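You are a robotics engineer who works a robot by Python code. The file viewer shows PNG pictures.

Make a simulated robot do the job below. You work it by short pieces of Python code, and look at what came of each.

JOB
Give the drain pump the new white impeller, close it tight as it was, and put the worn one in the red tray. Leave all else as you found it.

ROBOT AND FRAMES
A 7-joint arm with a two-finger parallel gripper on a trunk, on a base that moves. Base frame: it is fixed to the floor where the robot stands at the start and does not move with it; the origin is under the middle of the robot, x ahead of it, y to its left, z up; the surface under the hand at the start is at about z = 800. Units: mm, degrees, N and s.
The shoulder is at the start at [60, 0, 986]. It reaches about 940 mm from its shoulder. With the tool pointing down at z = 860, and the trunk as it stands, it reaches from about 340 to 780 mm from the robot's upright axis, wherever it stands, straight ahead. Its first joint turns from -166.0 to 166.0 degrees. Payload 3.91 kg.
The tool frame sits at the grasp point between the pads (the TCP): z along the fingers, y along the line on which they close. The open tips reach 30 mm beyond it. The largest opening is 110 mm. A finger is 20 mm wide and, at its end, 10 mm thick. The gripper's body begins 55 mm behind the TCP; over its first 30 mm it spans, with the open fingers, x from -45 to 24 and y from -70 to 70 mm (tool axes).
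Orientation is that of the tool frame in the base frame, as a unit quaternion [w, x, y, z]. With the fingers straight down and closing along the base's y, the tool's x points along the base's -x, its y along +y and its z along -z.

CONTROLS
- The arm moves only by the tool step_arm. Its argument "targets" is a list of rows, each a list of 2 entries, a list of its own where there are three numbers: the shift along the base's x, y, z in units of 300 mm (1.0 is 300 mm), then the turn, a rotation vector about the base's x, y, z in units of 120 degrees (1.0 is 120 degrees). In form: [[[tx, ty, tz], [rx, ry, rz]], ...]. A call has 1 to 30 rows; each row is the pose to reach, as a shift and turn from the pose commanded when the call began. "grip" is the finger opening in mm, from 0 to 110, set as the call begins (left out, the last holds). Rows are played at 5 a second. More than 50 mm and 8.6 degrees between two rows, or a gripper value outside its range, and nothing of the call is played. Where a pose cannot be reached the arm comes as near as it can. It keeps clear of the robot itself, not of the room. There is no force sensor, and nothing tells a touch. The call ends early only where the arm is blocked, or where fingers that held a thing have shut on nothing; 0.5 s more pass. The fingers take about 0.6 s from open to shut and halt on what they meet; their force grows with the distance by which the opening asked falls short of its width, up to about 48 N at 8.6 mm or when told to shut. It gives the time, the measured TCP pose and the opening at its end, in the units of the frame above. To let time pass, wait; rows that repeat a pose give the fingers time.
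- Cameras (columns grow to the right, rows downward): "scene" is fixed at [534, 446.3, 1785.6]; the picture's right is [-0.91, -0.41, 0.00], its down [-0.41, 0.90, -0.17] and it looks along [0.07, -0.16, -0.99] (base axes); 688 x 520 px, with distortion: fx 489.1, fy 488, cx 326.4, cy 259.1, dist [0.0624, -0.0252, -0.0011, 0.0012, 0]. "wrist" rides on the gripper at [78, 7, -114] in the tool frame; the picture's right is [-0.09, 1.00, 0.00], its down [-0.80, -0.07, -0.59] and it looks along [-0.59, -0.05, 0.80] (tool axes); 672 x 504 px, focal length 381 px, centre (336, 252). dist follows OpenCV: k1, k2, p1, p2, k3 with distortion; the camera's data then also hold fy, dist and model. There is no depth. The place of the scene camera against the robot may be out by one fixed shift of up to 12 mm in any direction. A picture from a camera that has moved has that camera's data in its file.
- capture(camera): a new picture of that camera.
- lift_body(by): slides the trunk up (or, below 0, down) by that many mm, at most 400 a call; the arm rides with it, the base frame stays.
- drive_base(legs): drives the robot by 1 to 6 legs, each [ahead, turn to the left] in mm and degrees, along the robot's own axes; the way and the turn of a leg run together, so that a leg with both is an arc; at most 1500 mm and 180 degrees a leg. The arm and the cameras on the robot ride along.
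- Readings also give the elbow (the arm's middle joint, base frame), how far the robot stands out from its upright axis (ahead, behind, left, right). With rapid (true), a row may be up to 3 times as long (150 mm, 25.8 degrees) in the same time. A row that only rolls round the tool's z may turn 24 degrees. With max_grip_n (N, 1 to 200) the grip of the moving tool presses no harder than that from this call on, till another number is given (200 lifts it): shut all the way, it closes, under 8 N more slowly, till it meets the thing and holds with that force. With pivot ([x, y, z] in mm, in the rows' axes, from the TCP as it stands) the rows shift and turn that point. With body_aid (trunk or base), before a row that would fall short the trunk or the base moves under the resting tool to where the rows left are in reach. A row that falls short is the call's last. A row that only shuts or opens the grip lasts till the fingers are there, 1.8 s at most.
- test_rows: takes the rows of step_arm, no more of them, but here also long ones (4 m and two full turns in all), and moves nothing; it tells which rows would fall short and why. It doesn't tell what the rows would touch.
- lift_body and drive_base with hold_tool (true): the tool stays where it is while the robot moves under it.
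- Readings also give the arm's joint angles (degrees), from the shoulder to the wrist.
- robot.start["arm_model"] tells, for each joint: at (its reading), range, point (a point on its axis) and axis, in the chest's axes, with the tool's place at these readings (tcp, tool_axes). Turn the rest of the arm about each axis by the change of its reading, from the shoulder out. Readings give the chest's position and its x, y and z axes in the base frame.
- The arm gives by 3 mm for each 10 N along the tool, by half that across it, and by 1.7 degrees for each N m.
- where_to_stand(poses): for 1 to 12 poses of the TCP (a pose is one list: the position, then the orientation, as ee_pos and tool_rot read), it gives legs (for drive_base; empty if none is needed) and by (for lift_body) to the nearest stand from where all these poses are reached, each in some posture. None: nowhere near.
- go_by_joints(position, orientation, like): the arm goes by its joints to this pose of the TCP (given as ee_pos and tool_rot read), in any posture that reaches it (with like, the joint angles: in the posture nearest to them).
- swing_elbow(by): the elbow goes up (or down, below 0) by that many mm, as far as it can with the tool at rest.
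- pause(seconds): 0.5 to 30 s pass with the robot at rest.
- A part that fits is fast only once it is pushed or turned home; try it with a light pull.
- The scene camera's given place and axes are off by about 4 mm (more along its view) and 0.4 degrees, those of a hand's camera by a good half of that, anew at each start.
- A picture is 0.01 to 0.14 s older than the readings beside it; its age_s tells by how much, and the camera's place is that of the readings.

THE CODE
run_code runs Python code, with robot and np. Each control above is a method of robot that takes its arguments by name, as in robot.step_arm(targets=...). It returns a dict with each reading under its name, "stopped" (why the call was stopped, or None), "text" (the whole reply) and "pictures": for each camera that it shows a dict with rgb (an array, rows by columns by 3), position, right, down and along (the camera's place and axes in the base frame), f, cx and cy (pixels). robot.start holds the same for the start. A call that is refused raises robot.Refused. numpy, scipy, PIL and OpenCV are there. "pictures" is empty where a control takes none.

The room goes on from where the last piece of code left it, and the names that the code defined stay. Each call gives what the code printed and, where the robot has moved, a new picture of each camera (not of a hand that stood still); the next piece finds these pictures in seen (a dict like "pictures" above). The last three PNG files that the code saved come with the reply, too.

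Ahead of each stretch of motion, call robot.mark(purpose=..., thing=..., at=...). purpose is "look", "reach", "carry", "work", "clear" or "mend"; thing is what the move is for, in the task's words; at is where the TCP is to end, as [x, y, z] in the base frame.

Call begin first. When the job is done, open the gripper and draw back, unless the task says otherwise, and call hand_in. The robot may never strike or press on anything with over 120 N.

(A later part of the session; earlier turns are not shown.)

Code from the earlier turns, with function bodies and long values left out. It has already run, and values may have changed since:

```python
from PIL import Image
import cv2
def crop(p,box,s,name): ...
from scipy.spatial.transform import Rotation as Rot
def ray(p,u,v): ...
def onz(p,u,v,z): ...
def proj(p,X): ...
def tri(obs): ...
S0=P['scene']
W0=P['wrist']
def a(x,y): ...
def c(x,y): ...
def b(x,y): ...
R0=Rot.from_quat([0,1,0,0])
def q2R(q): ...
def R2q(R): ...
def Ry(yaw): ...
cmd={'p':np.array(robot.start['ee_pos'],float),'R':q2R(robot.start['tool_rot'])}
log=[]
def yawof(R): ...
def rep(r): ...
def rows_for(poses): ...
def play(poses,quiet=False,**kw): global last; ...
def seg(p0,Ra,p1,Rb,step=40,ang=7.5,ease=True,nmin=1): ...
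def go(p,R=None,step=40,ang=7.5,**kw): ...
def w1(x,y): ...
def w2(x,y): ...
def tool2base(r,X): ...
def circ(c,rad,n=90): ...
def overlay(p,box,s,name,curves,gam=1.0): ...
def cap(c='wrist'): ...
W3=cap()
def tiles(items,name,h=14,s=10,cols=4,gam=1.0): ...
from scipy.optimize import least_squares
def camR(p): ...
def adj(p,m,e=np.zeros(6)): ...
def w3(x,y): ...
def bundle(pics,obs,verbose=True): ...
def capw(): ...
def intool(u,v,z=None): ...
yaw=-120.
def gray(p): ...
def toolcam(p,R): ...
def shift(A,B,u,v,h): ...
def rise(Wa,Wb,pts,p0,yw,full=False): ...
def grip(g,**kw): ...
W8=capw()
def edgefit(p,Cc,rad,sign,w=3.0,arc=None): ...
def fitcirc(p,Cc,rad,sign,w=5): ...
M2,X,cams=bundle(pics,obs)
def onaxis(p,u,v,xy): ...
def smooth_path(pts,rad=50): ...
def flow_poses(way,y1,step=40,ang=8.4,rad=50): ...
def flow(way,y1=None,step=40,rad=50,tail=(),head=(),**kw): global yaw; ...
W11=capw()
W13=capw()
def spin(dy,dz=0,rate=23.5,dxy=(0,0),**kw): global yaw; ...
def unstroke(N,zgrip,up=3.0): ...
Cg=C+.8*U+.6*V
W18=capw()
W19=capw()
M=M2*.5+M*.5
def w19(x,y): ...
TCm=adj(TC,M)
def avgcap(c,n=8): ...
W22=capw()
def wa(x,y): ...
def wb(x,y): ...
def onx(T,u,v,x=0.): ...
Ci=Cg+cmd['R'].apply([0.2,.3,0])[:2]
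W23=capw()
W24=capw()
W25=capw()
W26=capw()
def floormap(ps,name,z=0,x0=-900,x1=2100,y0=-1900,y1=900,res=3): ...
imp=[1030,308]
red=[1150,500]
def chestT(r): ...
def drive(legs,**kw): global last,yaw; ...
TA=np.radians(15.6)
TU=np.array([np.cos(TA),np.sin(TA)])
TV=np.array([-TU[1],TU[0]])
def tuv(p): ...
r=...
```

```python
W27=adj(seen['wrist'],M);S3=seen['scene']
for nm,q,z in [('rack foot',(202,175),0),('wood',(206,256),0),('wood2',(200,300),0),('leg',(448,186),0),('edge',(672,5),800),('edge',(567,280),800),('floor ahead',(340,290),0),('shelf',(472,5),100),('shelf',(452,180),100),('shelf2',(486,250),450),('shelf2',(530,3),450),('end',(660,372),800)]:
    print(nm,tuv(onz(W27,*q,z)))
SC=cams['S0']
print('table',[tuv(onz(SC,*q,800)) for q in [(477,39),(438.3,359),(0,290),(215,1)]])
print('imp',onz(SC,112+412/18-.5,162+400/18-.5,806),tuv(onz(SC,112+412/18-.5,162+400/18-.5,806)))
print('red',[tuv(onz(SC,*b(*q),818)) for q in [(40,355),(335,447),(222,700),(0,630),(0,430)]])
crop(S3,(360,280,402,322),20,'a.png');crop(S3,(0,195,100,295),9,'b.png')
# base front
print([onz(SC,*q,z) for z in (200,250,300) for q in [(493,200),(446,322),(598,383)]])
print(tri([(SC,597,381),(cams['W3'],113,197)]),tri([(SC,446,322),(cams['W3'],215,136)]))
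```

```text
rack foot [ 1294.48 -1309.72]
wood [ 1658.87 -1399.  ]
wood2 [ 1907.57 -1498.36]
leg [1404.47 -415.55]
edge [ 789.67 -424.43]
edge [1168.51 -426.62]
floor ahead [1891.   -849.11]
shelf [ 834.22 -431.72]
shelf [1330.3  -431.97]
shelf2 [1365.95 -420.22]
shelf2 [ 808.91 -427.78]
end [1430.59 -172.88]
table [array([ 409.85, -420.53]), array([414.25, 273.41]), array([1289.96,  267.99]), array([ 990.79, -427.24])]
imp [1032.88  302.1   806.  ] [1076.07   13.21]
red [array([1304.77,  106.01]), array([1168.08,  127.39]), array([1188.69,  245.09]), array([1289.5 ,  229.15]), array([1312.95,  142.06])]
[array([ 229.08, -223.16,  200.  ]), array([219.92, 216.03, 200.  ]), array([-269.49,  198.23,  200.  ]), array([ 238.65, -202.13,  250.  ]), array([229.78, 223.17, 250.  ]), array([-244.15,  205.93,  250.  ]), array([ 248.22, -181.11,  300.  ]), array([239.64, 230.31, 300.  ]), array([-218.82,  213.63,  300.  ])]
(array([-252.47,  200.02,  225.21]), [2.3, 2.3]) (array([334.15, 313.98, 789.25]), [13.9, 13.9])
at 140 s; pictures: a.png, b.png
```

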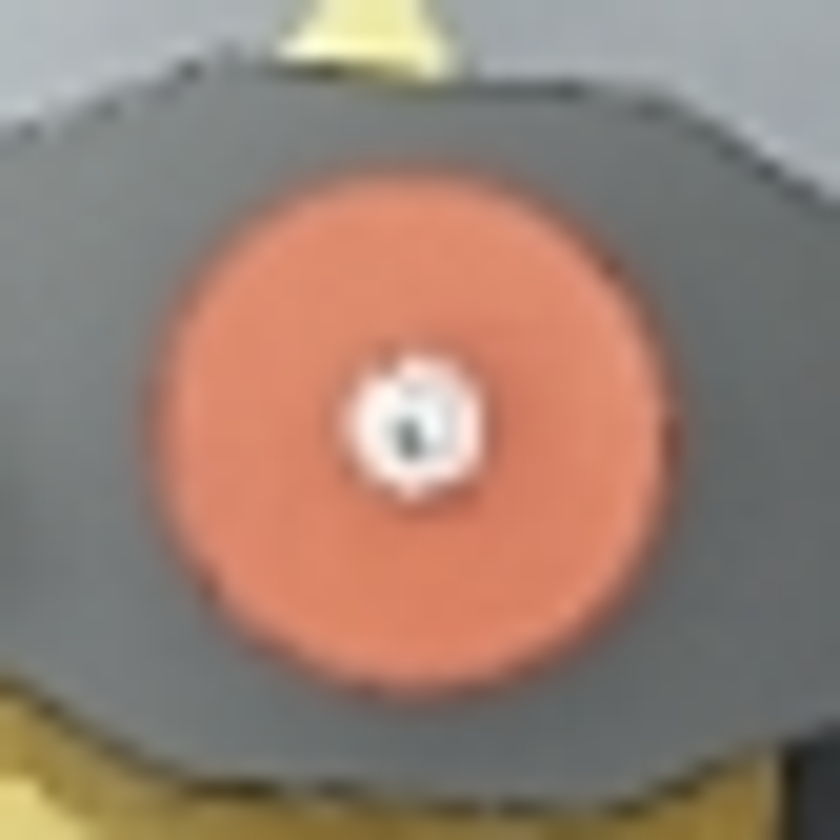

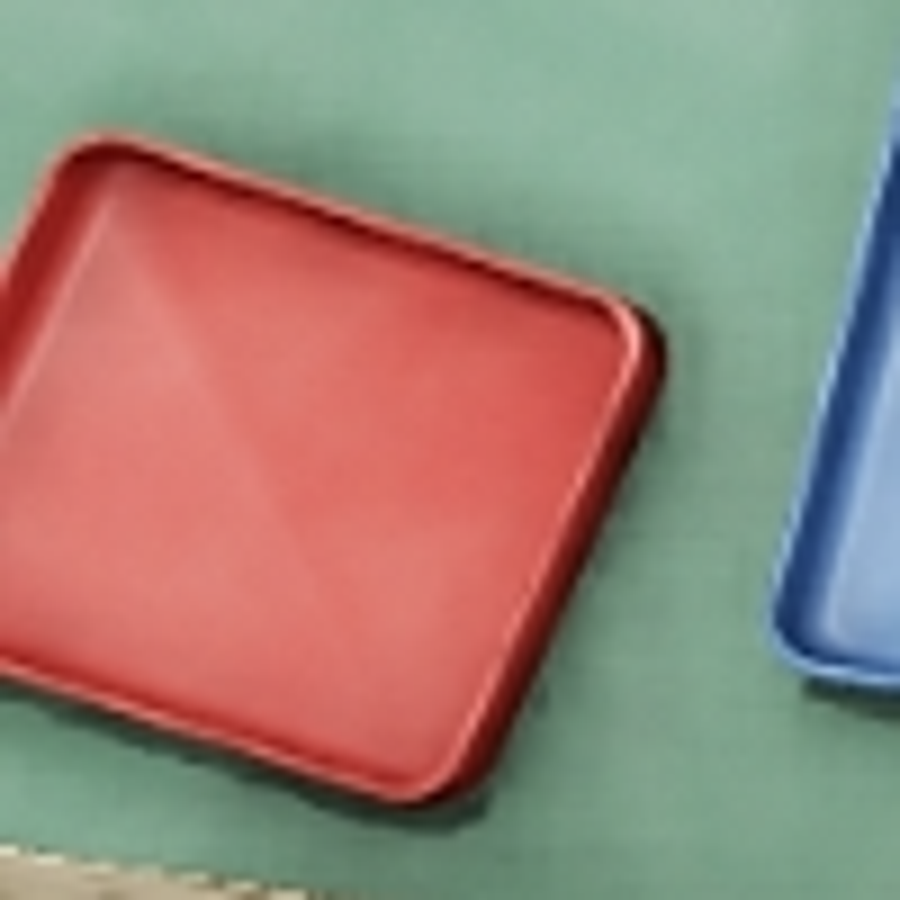

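```python
r=drive([[795,0],[0,89.5]]);p,h=chestT(r);print(tuv(p),h)
W28=capw()
if not r['stopped']:
    d=-704-tuv(p)[1]
    r=drive([[float(d),0]]);p,h=chestT(r);print(tuv(p),h)
crop(W28,(0,0,672,504),1,'a.png')
```

```text
t 147.8 pos [1214.4, -101.7, 1161.3] ypr [105.6   -0.14   0.18] open 36.4 stop None J [25.0, -6.4, 31.3, 101.7, 3.1, 83.7, 5.6] | cmd [1211.96  -99.22 1160.8 ]
[1373.6, -483.1, 105.4] [1378.8 -479.8  986.1] 105.3842614960406 yaw 105.38426149604058 stands [454.0, 250.0, 258.0, 258.0]
[1198.98 -832.91] 105.3842614960406
t 149.6 pos [1180.9, 21.2, 1161.4] ypr [105.69  -0.14   0.18] open 36.4 stop None J [25.0, -6.4, 31.3, 101.8, 3.1, 83.6, 5.6] | cmd [1179.65   23.86 1161.5 ]
[1348.9, -354.9, 105.6] [1347.2 -356.4  986.8] 105.49129537250671 yaw 105.4912953725067 stands [455.0, 250.0, 258.0, 258.0]
[1201.73 -705.56] 105.49129537250671
at 150 s; pictures: scene, wrist, a.png
```

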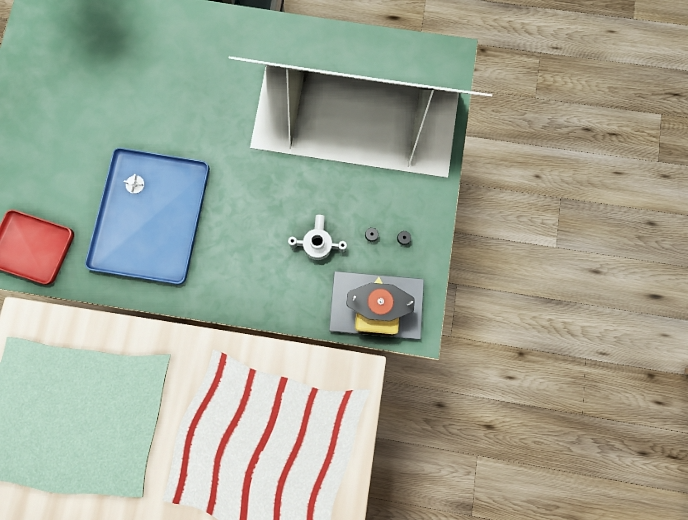

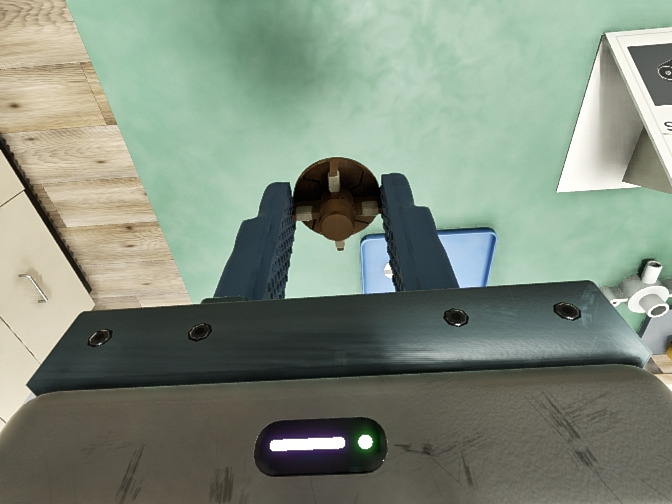

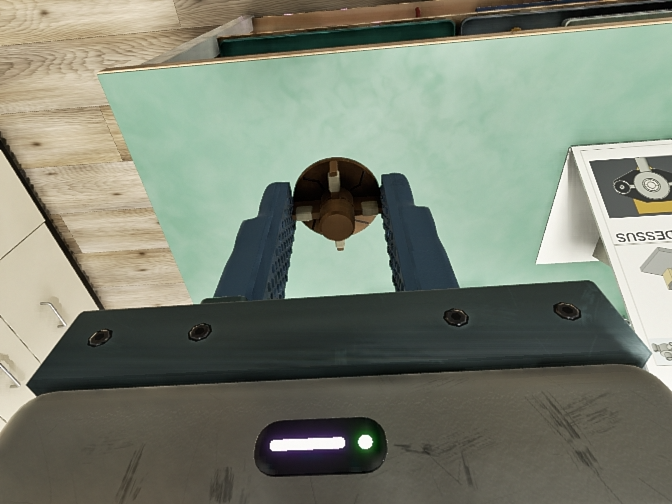

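```python
im=Image.fromarray(np.asarray(W28['rgb']).astype(np.uint8)).crop((560,130,672,390)).rotate(180);im.resize((448,1040),Image.BICUBIC).save('a.png')
W29=adj(seen['wrist'],M)
def B(u,v,z): return np.array([*(u*TU+v*TV),z])
def Rt(yw,tilt): return Rot.from_euler('z',yw,degrees=True)*Rot.from_euler('y',-tilt,degrees=True)*R0
print(Rt(103,25).apply([0,0,1]))
def redpose(tilt,v=163,gap=0):
    R=Rt(102.5,tilt);low=B(1243,v-19,803+gap)
    return low-R.apply([19,0,33.5]),R
for tilt in (20,23,26,29):
    p,R=redpose(tilt);print(tilt,p,tuv(p),robot.test_rows(targets=rows_for([(p+[0,0,50],R),(p,R)]))['text'])
```

```text
[-0.1   0.41 -0.91]
20 [1157.1   479.21  840.98] [1243.35  150.39] every row is in reach
23 [1157.53  477.26  841.26] [1243.24  148.39] every row is in reach
26 [1157.97  475.3   841.44] [1243.13  146.39] every row is in reach
29 [1158.41  473.33  841.51] [1243.02  144.38] every row is in reach
at 150 s; pictures: scene, wrist, a.png
```

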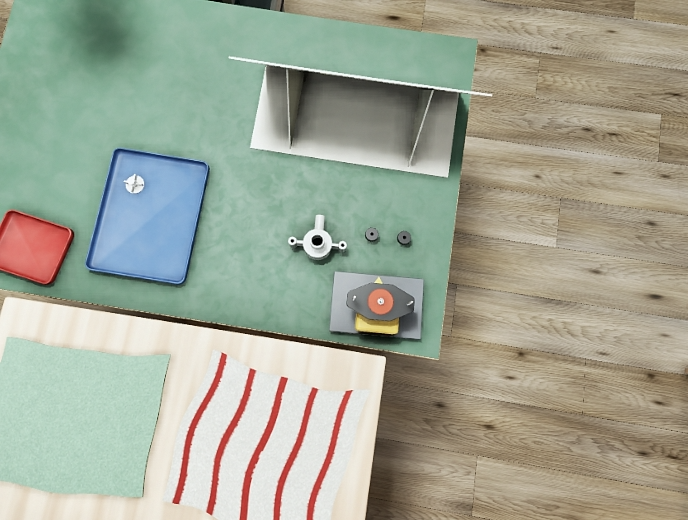

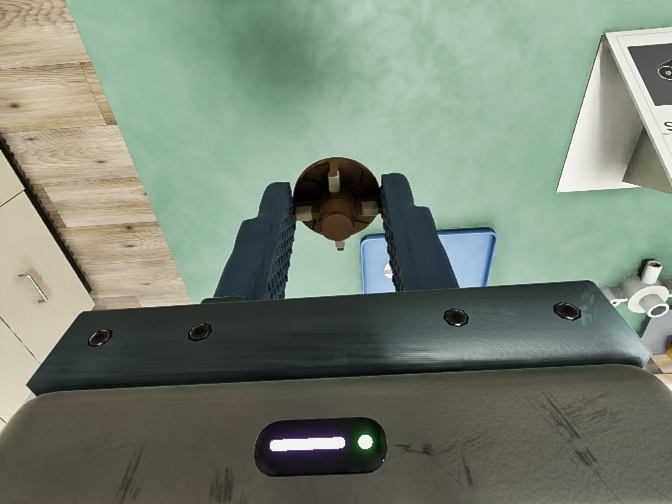

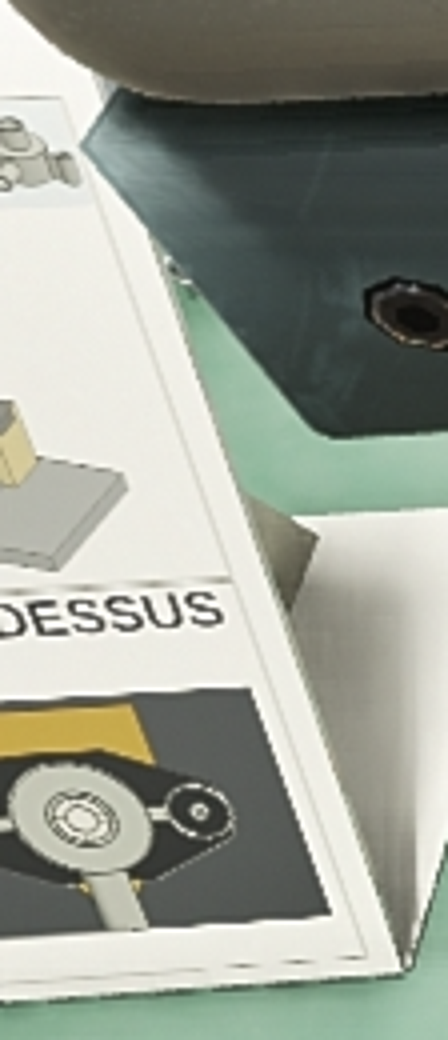

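```python
pr,Rr=redpose(24,167)
def flowR(way,R1,step=40,rad=50,tail=(),**kw):
    out,s=smooth_path([cmd['p']]+list(way),rad)
    rv=(R1*cmd['R'].inv()).as_rotvec(degrees=True)
    n=int(np.ceil(max(s[-1]/step+2,np.linalg.norm(rv)/8.4+1,3)))
    w=np.ones(n);w[0]=.4;w[-1]=.25
    if n>4: w[1]=.8;w[-2]=.6
    t=np.cumsum(w)/w.sum();w=np.ones(n);w[0]=w[-1]=.5;ty=np.cumsum(w)/w.sum()
    poses=[(np.array([np.interp(a_*s[-1],s,out[:,k]) for k in range(3)]),Rot.from_rotvec(rv*b_,degrees=True)*cmd['R']) for a_,b_ in zip(t,ty)]
    return play(poses+[(np.array(p,float),R1) for p in tail],**kw)
robot.mark(purpose='carry',thing='worn impeller to the red tray',at=list(map(float,pr)))
r=flowR([pr+B(0,-18,60)],Rr);print(r['elbow'],r['chest position'])
W30=capw()
overlay(W30,(130,40,672,320),2,'a.png',[circ(B(1243,167,803),19),circ([1032.9,302.1,806],19)],.9)
```

```text
t 153.1 pos [1162.9, 461.9, 901.1] ypr [101.83   4.96  23.46] open 36.4 stop None J [11.1, 61.7, 22.5, 44.6, -24.5, 52.8, 9.5] | cmd [1161.44  463.12  901.33]
[1288.2, 48.5, 1136.4] [1347.2, -356.5, 986.8]
at 153 s; pictures: scene, wrist, a.png
```

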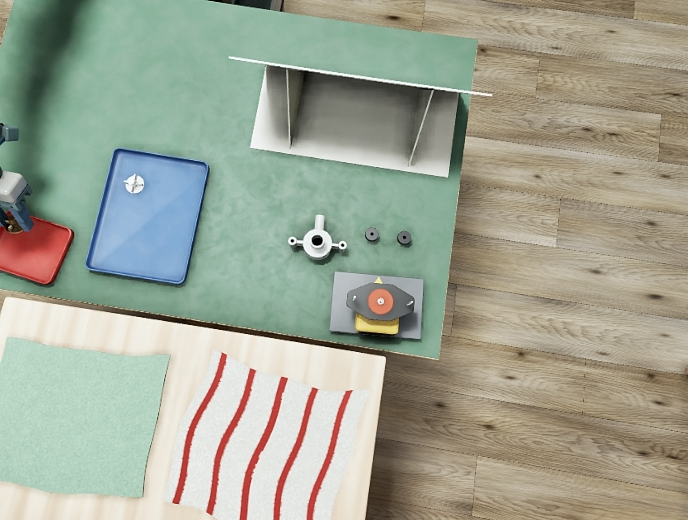

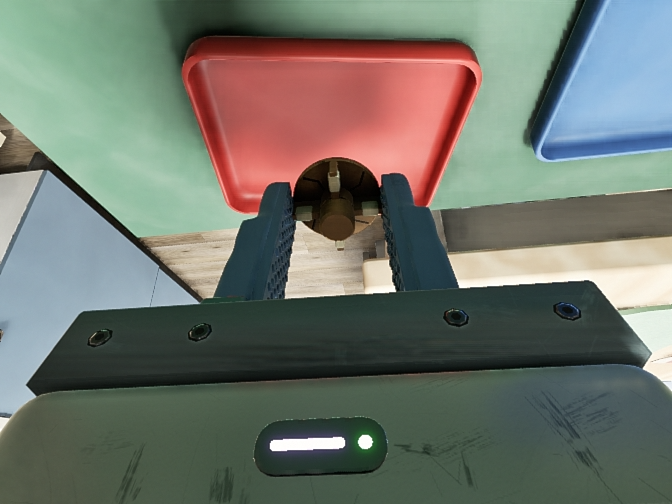

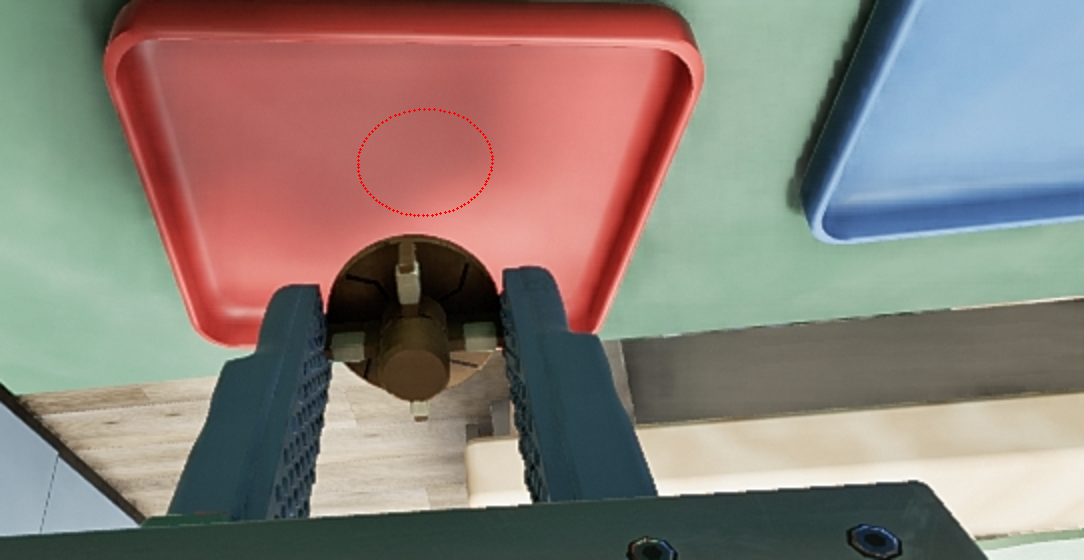

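```python
pr,Rr=redpose(21,167,0.5)
r=flowR([pr+[0,0,7]],Rr,step=25,tail=[pr+[0,0,2.5],pr])
robot.mark(purpose='clear',thing='worn impeller',at=list(map(float,pr+B(0,-25,60))))
r=grip(54)
```

```text
t 154.8 pos [1157.0, 481.0, 841.6] ypr [101.92   4.35  20.85] open 36.4 stop None J [8.0, 73.5, 22.0, 28.8, -24.0, 58.4, 6.2] | cmd [1156.17  482.41  841.58]
t 155.3 pos [1157.0, 480.0, 840.2] ypr [101.92   4.35  20.85] open 53.7 stop None J [8.0, 73.6, 22.0, 28.5, -24.0, 58.6, 6.1] | cmd [1156.17  482.41  841.58]
at 155 s; pictures: scene, wrist
```

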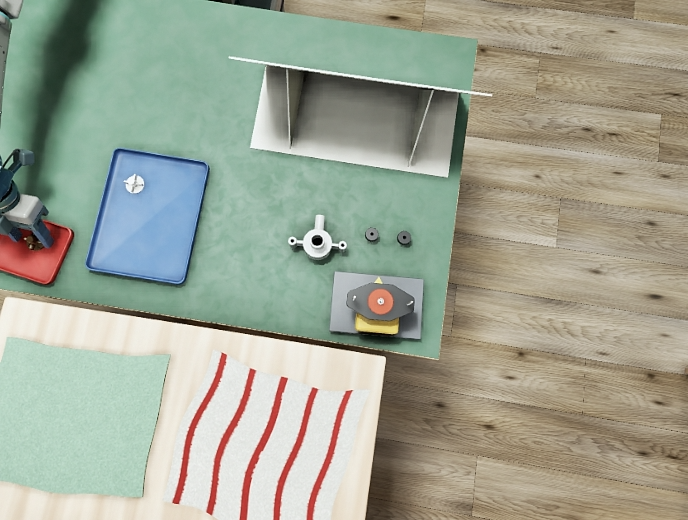

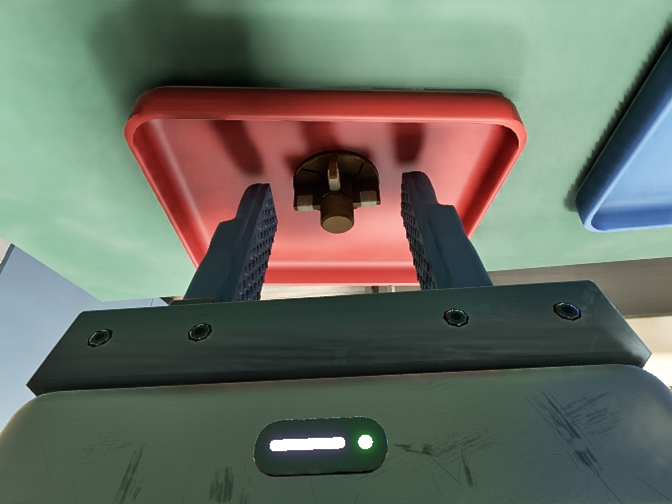

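```python
def sb(x,y): return 112+x/18-.5,162+y/18-.5
d=onz(SC,*sb(366,535),810)-onz(SC,*sb(432,250),810);yv=np.degrees(np.arctan2(d[1],d[0]));print(yv)
I0=np.array([1032.9,302.1])
robot.mark(purpose='reach',thing='new white impeller',at=[*I0,837])
r=flowR([pr+B(0,-25,75),[*I0,915],[*I0,880]],Ry(yv),rad=50);yaw=yv
W31=capw()
overlay(W31,(276,100,396,220),8,'a.png',[],1.3)
```

```text
105.33125436994973
t 157.8 pos [1033.8, 300.0, 878.2] ypr [105.53   0.04   0.32] open 53.7 stop None J [0.3, 55.9, 24.4, 57.8, -21.6, 69.9, 21.6] | cmd [1032.9  302.1  880. ]
at 158 s; pictures: scene, wrist, a.png
```

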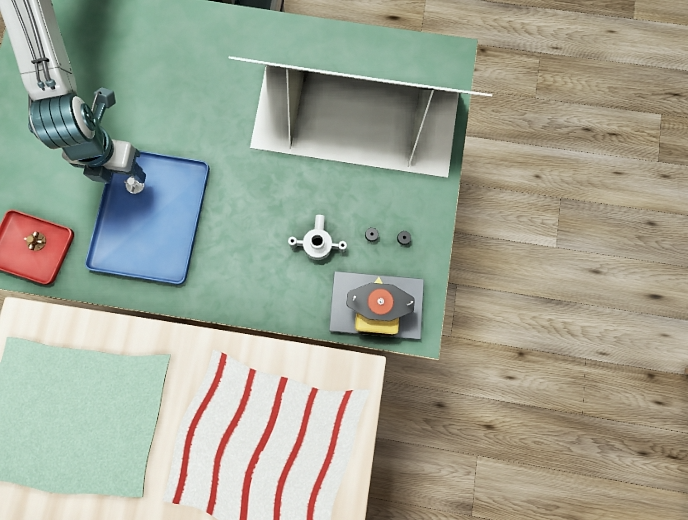

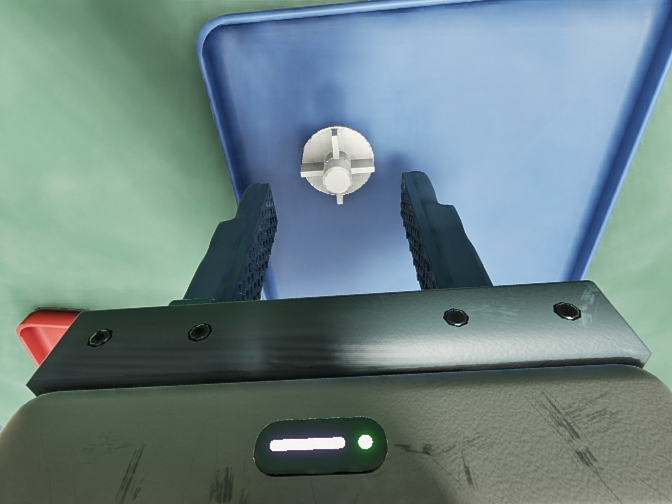

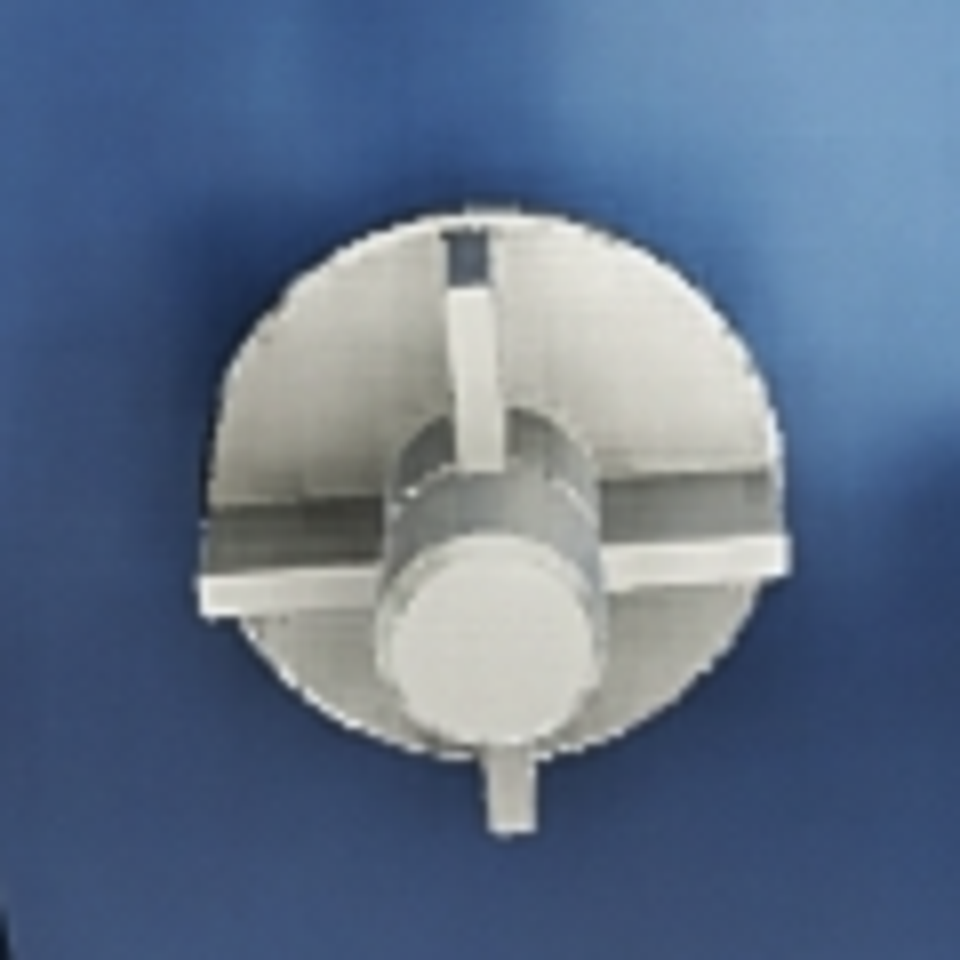

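```python
def wc(x,y): return 276+x/8-.5,100+y/8-.5
T31=TCm|{'rgb':W31['rgb']}
for z in (60,62,64,66):
    L,Rr_,Nn,F=[onz(T31,*wc(*q),z) for q in [(197,597),(791,554),(470,286),(512,834)]]
    print(z,(L+Rr_)/2,(Nn+F)/2,Rr_-L,Nn-F,onz(T31,*wc(492,643),z-9),fitcirc(T31,[0,0,z+10],19,-1,3)[:2])
print('worn held',fitcirc(TCm|{'rgb':W26['rgb']},[0,0,31],19,0,3)[:2],onz(TCm,236+404/4-.5,100+504/4-.5,12))
print(tri([(W31,*wc(492,643)),(SC,*sb(330,358))]))
```

```text
60 [-0.86  0.23 60.  ] [-0.87  0.21 60.  ] [-0.18 36.61  0.  ] [36.19  0.43  0.  ] [-1.04  0.2  51.  ] (array([-0.4 ,  0.22, 70.  ]), np.float64(18.60406590509584))
62 [-1.77  0.15 62.  ] [-1.78  0.13 62.  ] [-0.18 37.03 -0.  ] [36.61  0.44  0.  ] [-2.    0.12 53.  ] (array([-1.25,  0.14, 72.  ]), np.float64(18.806950621983567))
64 [-2.69  0.07 64.  ] [-2.69  0.05 64.  ] [-0.19 37.45  0.  ] [37.02  0.44  0.  ] [-2.96  0.03 55.  ] (array([-2.11,  0.06, 74.  ]), np.float64(19.008392550591605))
66 [-3.6  -0.01 66.  ] [-3.6  -0.03 66.  ] [-0.19 37.87  0.  ] [37.44  0.45  0.  ] [-3.92 -0.05 57.  ] (array([-2.96, -0.  , 76.  ]), np.float64(19.204684289143245))
worn held (array([-0.88,  0.05, 31.  ]), np.float64(19.0109699992984)) [-1.69  0.04 12.  ]
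(array([1033.38,  303.76,  824.58]), [0.65, 0.65])
at 158 s; pictures: none, as the robot has not moved
```

```python
Ig=I0+cmd['R'].apply([-2.5,.1,0])[:2];yaw=yv-.4
r=play([(np.array([*Ig,z]),Ry(yaw)) for z in (872,858,846,840,838)],grip=48)
W32=capw();T32=TCm|{'rgb':W32['rgb']}
for z in (30,31,32,33): print(fitcirc(T32,[0,0,z],19,-1,3)[:2])
overlay(T32,(236,100,436,280),5,'a.png',[circ([0,0,31.5],19),circ([0,0,12.5],7)],1.2)
```

```text
t 159.3 pos [1033.3, 301.4, 836.8] ypr [104.95  -0.12   0.34] open 47.7 stop None J [-0.1, 58.9, 23.3, 58.9, -21.9, 65.9, 22.4] | cmd [1032.14  304.48  838.  ]
(array([ 0.99, -0.44, 30.  ]), np.float64(18.699950655567527))
(array([ 0.45, -0.5 , 31.  ]), np.float64(18.833562407429998))
(array([-0.09, -0.55, 32.  ]), np.float64(18.962116024066255))
(array([-0.62, -0.6 , 33.  ]), np.float64(19.090435569687646))
at 159 s; pictures: scene, wrist, a.png
```

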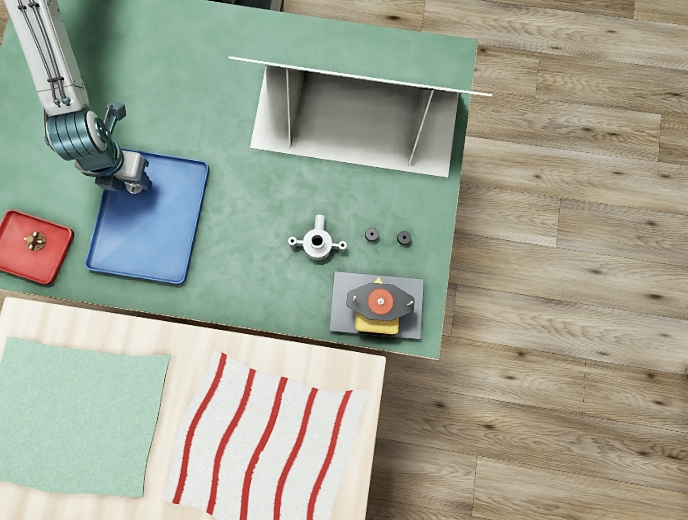

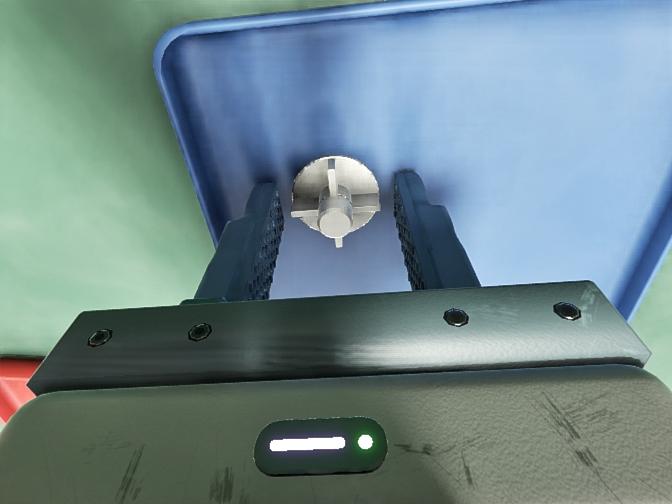

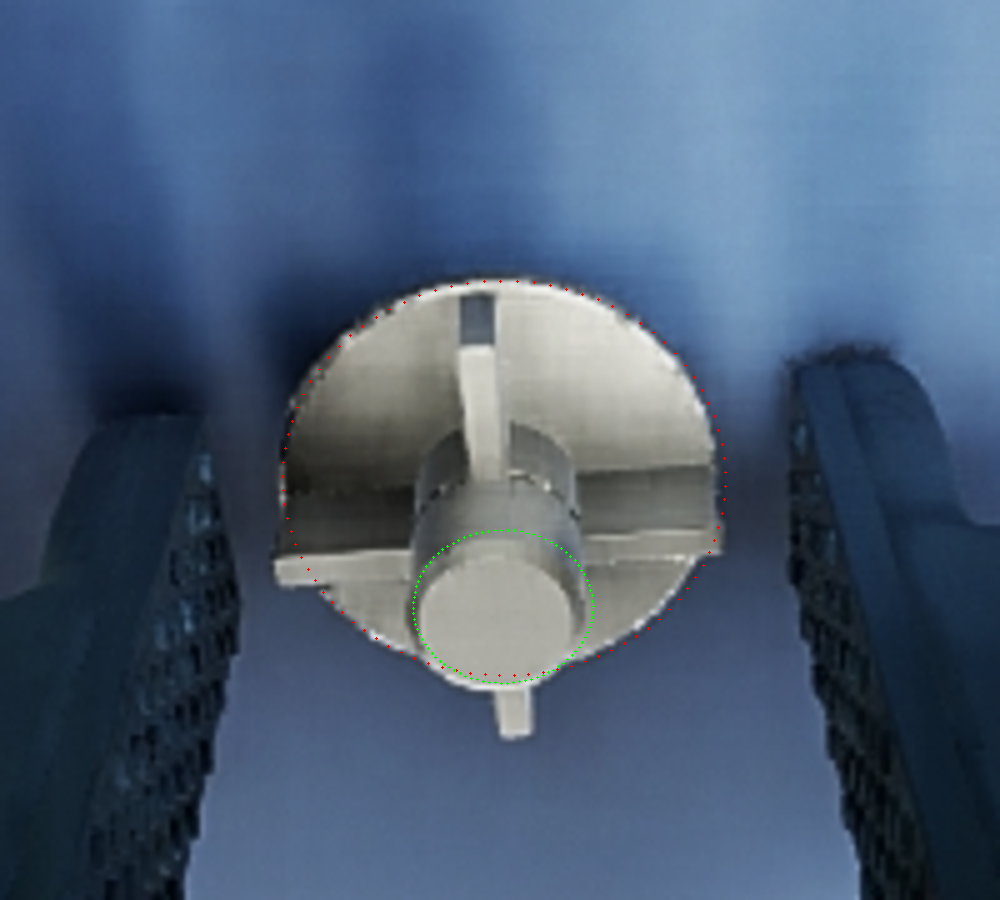

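```python
r=grip(0)
robot.mark(purpose='carry',thing='new white impeller to the pump shaft',at=[*Ci,919])
p,h=chestT(r);Z=Rot.from_euler('z',h,degrees=True)
pc=np.array([p[0],p[1],0])+Z.apply([430,70,1150])
r=flow([[*Ig,930],pc],h,rad=70)
W33=capw();T33=TCm|{'rgb':W33['rgb']}
for z in (31,32,33): print(fitcirc(T33,[0,0,z],19,0,3)[:2])
overlay(T33,(236,100,436,280),5,'a.png',[],1.2)
```

```text
t 159.8 pos [1033.4, 301.6, 836.6] ypr [104.86  -0.14   0.18] open 35.4 stop None J [-0.1, 58.9, 23.2, 58.8, -21.9, 65.9, 22.4] | cmd [1032.14  304.48  838.  ]
t 163.0 pos [1166.0, 36.4, 1151.3] ypr [105.37  -0.18  -0.14] open 35.4 stop None J [18.6, -2.6, 28.2, 100.3, 1.1, 82.1, 9.5] | cmd [1164.92   39.34 1150.  ]
(array([ 0.14,  0.24, 31.  ]), np.float64(18.379310844461955))
(array([-0.39,  0.2 , 32.  ]), np.float64(18.5006671438078))
(array([-0.93,  0.14, 33.  ]), np.float64(18.617310381248924))
at 163 s; pictures: scene, wrist, a.png
```

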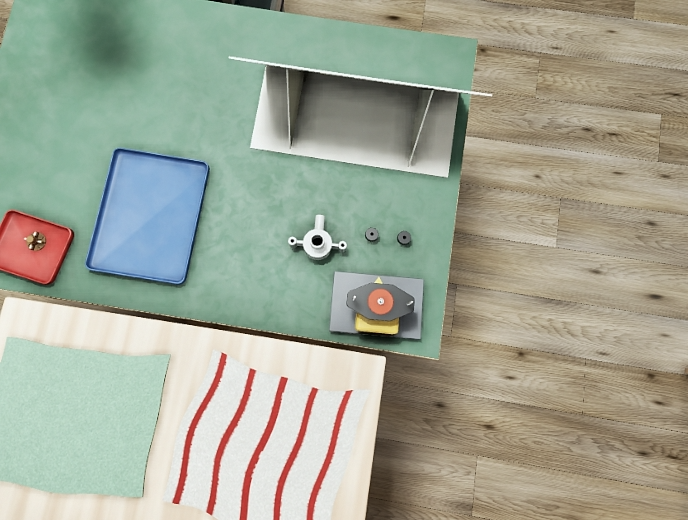

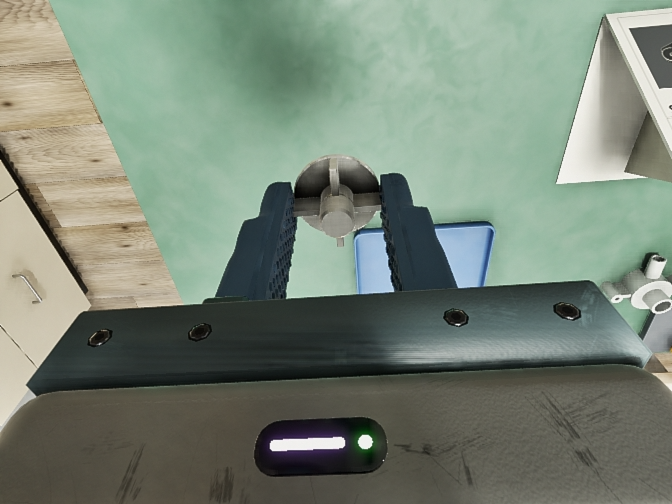

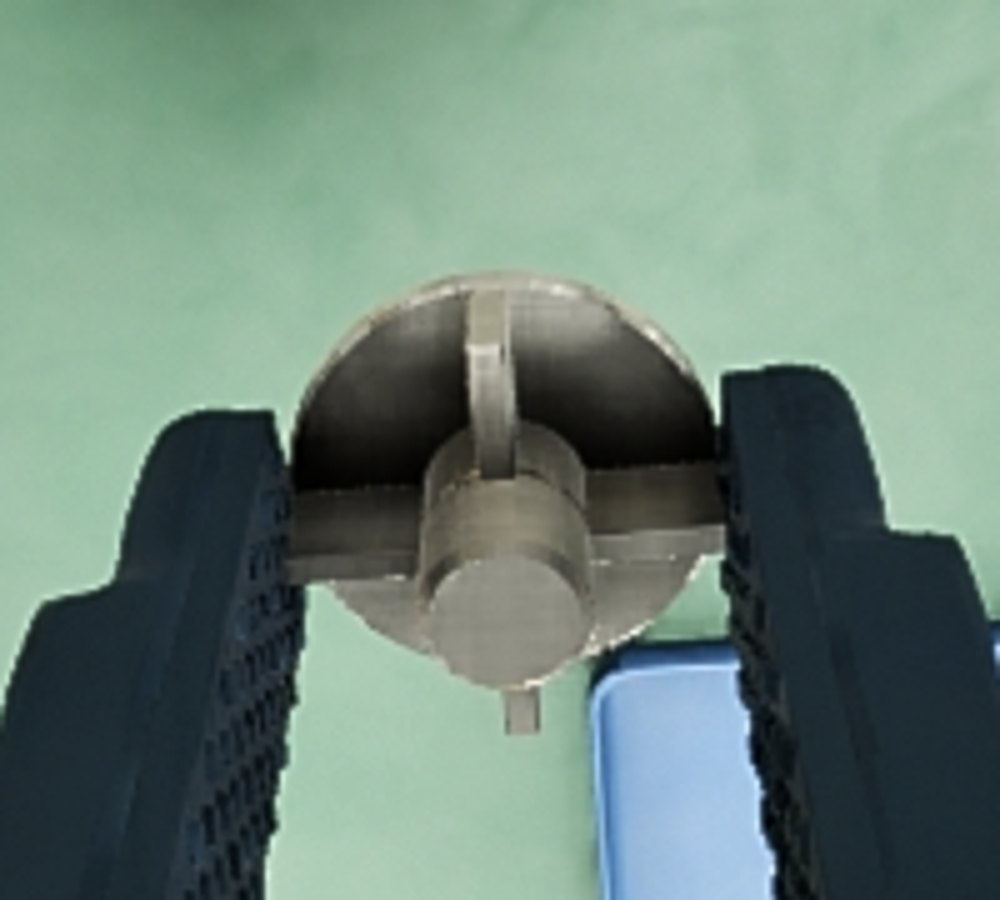

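```python
r=drive([[-128,0],[0,90.1],[795,0]]);p,h=chestT(r);print(tuv(p),h)
if not r['stopped']:
    q=tuv(p);hh=(h-15.6)%360
    # arc right, then straight to the first stand
    rad=q[0]+5; turn=90-hh
    r=drive([[float(abs(np.radians(turn))*rad),float(turn)],[float(-q[1]-rad+10),0],[0,-90]]);p,h=chestT(r);print(tuv(p),h)
```

```text
t 171.9 pos [219.1, -877.6, 1150.5] ypr [-163.9     0.03    0.23] open 35.4 stop None J [18.5, -2.4, 28.2, 100.2, 1.0, 82.1, 9.1] | cmd [ 216.82 -879.63 1147.5 ]
[609.4, -694.6, -164.2] [ 612.  -695.7  984.7] -164.2875700771844 yaw 195.7124299228156 stands [474.0, 250.0, 258.0, 258.0]
[ 402.37 -834.65] -164.2875700771844
t 182.3 pos [387.1, 181.6, 1151.2] ypr [16.1  -0.02 -0.11] open 35.4 stop None J [18.4, -2.4, 28.2, 100.1, 1.0, 82.1, 9.2] | cmd [ 389.21  182.5  1149.6 ]
[-4.6, -0.6, 15.9] [ -5.8  -1.8 986.8] 15.765171590665798 yaw 15.76517159066583 stands [474.0, 251.0, 258.0, 258.0]
[-6.07 -0.17] 15.765171590665798
at 182 s; pictures: scene, wrist
```

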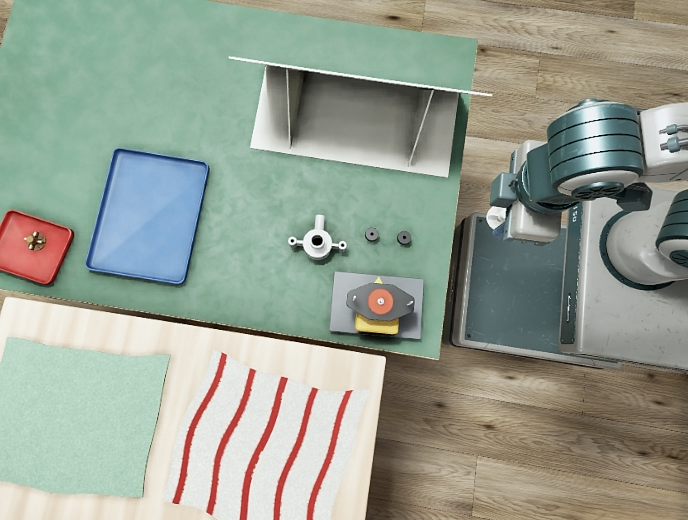

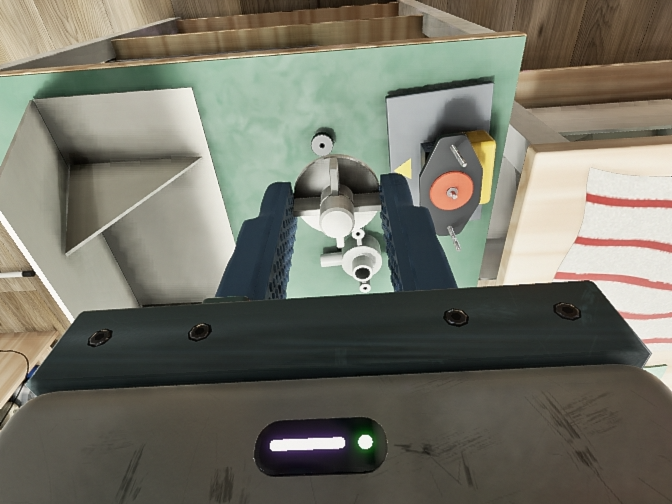

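```python
W34=adj(seen['wrist'],M)
print(onz(W34,452,192,882),onz(W34,387,97,812.5),onz(W34,494,82,812.5))
cmd['p']=np.array([387.3,182.0,1150.2]);yaw=15.95;cmd['R']=Ry(yaw)
r=flow([[*Ci,1030],[*Ci,966]],109.3,rad=60)
W35=capw()
def relpose(Wa,Wb,pts,p0,yw,guess=np.zeros(3),verbose=False):
    """pose of the tool in picture b against picture a (tool at p0,yw in a). pts: u,v,halfsize,z"""
    A,Bm=gray(Wa).astype(np.float32),gray(Wb).astype(np.float32);c0=toolcam(p0,Ry(yw));p0=np.array(p0,float)
    def cam(x):
        E=Rot.from_rotvec(x[3:],degrees=True);return toolcam(p0-[0,0,32]+E.apply([0,0,32])+x[:3],E*Ry(yw))
    x=np.r_[guess,0,0,0].astype(float)
    for it in range(3):
        c1=cam(x);D=[];Xs=[];used=[]
        for u,v,h,z in pts:
            src=np.float32([[u-h,v-h],[u+h,v-h],[u+h,v+h],[u-h,v+h]])
            dst=np.float32(proj(c1,[onz(c0,a_,b_,z) for a_,b_ in src]))
            H=cv2.getPerspectiveTransform(src,dst)
            Bw=cv2.warpPerspective(Bm,H,(672,504),flags=cv2.INTER_CUBIC|cv2.WARP_INVERSE_MAP,borderMode=cv2.BORDER_REPLICATE)
            try: d,cc=shift(A,Bw,u,v,h)
            except cv2.error: continue
            if cc>.8:
                D.append(cv2.perspectiveTransform(np.float32([[d+[u,v]]]),H)[0,0]);Xs.append(onz(c0,u,v,z));used.append((u,v,round(cc,2)))
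        f=lambda x:np.concatenate([((proj(cam(x),Xs)-D)/.2).ravel(),x[3:5]/.15])
        s=least_squares(f,x,loss='cauchy');x=s.x
    if verbose: print([(q,np.round(e,1).tolist()) for q,e in zip(used,proj(cam(x),Xs)-D)])
    return x,round(s.cost,1),len(D)
pts22=[(188,26,10,812),(333,42,24,812),(229,194,7,927),(450,177,8,927),(247,156,7,880),(430,142,7,880),(337,112,10,881),(226,134,10,879),(450,116,10,879),(372,80,8,879),(498,205,10,799),(372,248,10,790),(580,150,25,0),(40,275,18,790)]
print(relpose(W22,W35,pts22,[*Cg,966],109.3,verbose=True))
def blend(Wa,Wb,box,s,name): crop({'rgb':np.dstack([gray(Wa),gray(Wb),gray(Wb)])},box,s,name)
blend(W22,W35,(176,10,516,270),3,'a.png')
```

```text
[479.72 329.7  882.  ] [411.84 242.33 812.5 ] [373.03 354.16 812.5 ]
t 185.3 pos [478.8, 329.0, 967.2] ypr [109.38  -0.37  -0.26] open 35.4 stop None J [7.8, 32.1, 40.5, 92.1, -22.9, 64.2, -55.1] | cmd [478.64 327.94 966.  ]
[((188, 26, 0.99), [-0.3, -0.0]), ((333, 42, 0.99), [-0.1, -0.0]), ((229, 194, 0.86), [-0.0, 0.0]), ((450, 177, 0.93), [0.5, 0.0]), ((247, 156, 0.97), [0.1, -0.0]), ((430, 142, 0.96), [0.0, -0.0]), ((226, 134, 0.99), [0.1, -0.2]), ((450, 116, 0.99), [0.0, -0.2]), ((372, 80, 0.92), [-0.1, 0.1]), ((498, 205, 0.88), [-0.4, 0.2]), ((372, 248, 0.98), [-0.1, 0.2]), ((580, 150, 0.83), [0.0, -0.0]), ((40, 275, 1.0), [0.1, -0.0])]
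(array([ 0.08,  0.16, -0.98, -0.02, -0.27, -0.01]), np.float64(4.9), 13)
at 185 s; pictures: scene, wrist, a.png
```

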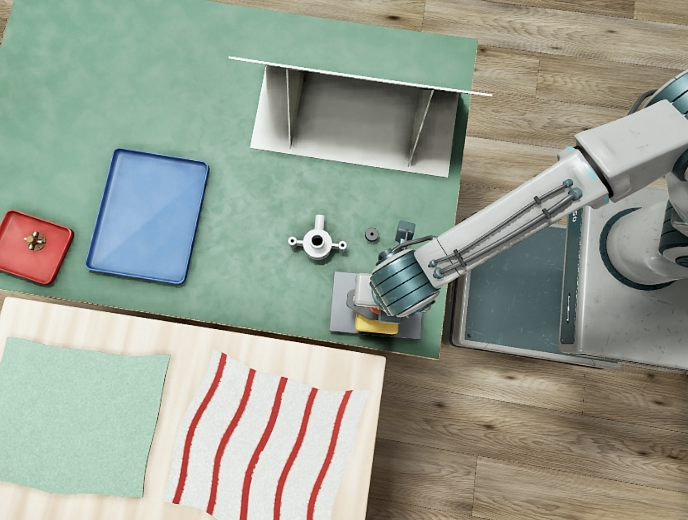

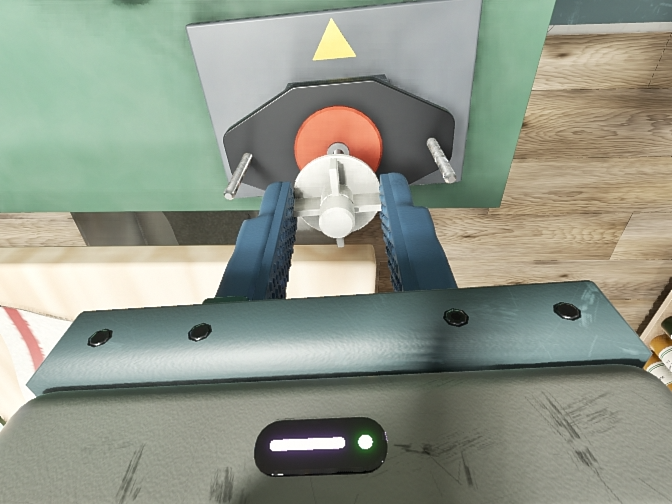

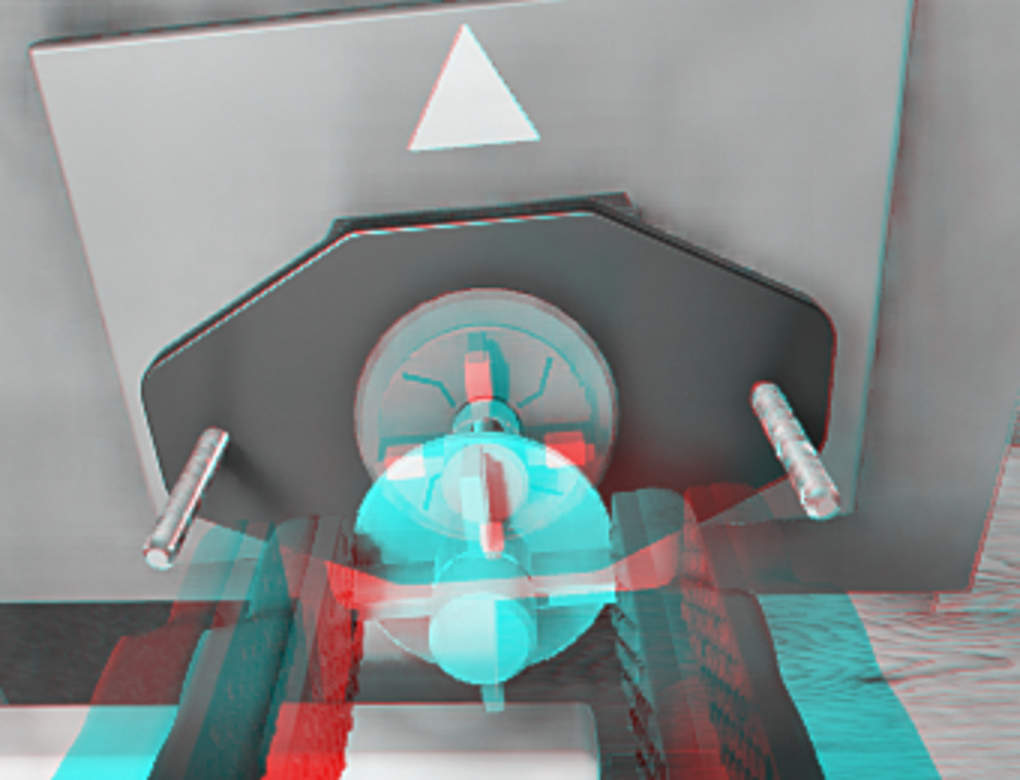

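```python
for nm,W,g in [('W23',W23,-47),('W24',W24,-47),('W25',W25,-35),('W26',W26,34),('W19',W19,38),('W18',W18,-18.5)]:
    print(nm,relpose(W22,W,pts22,[*Cg,966],109.3,guess=[0,0,g]))
print('collar',onx(TCm,320+342/20-.5,117+350/20-.5),'shaft top',onx(TCm,320+345/20-.5,117+483/20-.5))
overlay(W24,(286,150,386,256),9,'a.png',[],.9)
overlay(W34,(286,150,386,256),9,'b.png',[],1.1)
```

```text
W23 (array([ -0.28,  -1.82, -47.04,  -0.03,   0.01,  -0.  ]), np.float64(17.6), 10)
W24 (array([  0.08,  -1.27, -47.13,  -0.06,   0.06,   0.01]), np.float64(16.0), 10)
W25 (array([ -0.35,  -1.96, -35.38,   0.01,  -0.2 ,  -0.1 ]), np.float64(15.5), 9)
W26 (array([ 0.07, -1.72, 33.57,  0.04, -0.01, -0.01]), np.float64(17.3), 12)
W19 (array([-0.31, -0.53, 38.  ,  0.06,  0.05,  0.04]), np.float64(19.8), 10)
W18 (array([  0.13,   0.01, -18.61,  -0.48,  -0.03,  -0.06]), np.float64(17.0), 7)
collar [  0.    -0.08 110.86] shaft top [ 0.    0.04 99.78]
at 185 s; pictures: a.png, b.png
```

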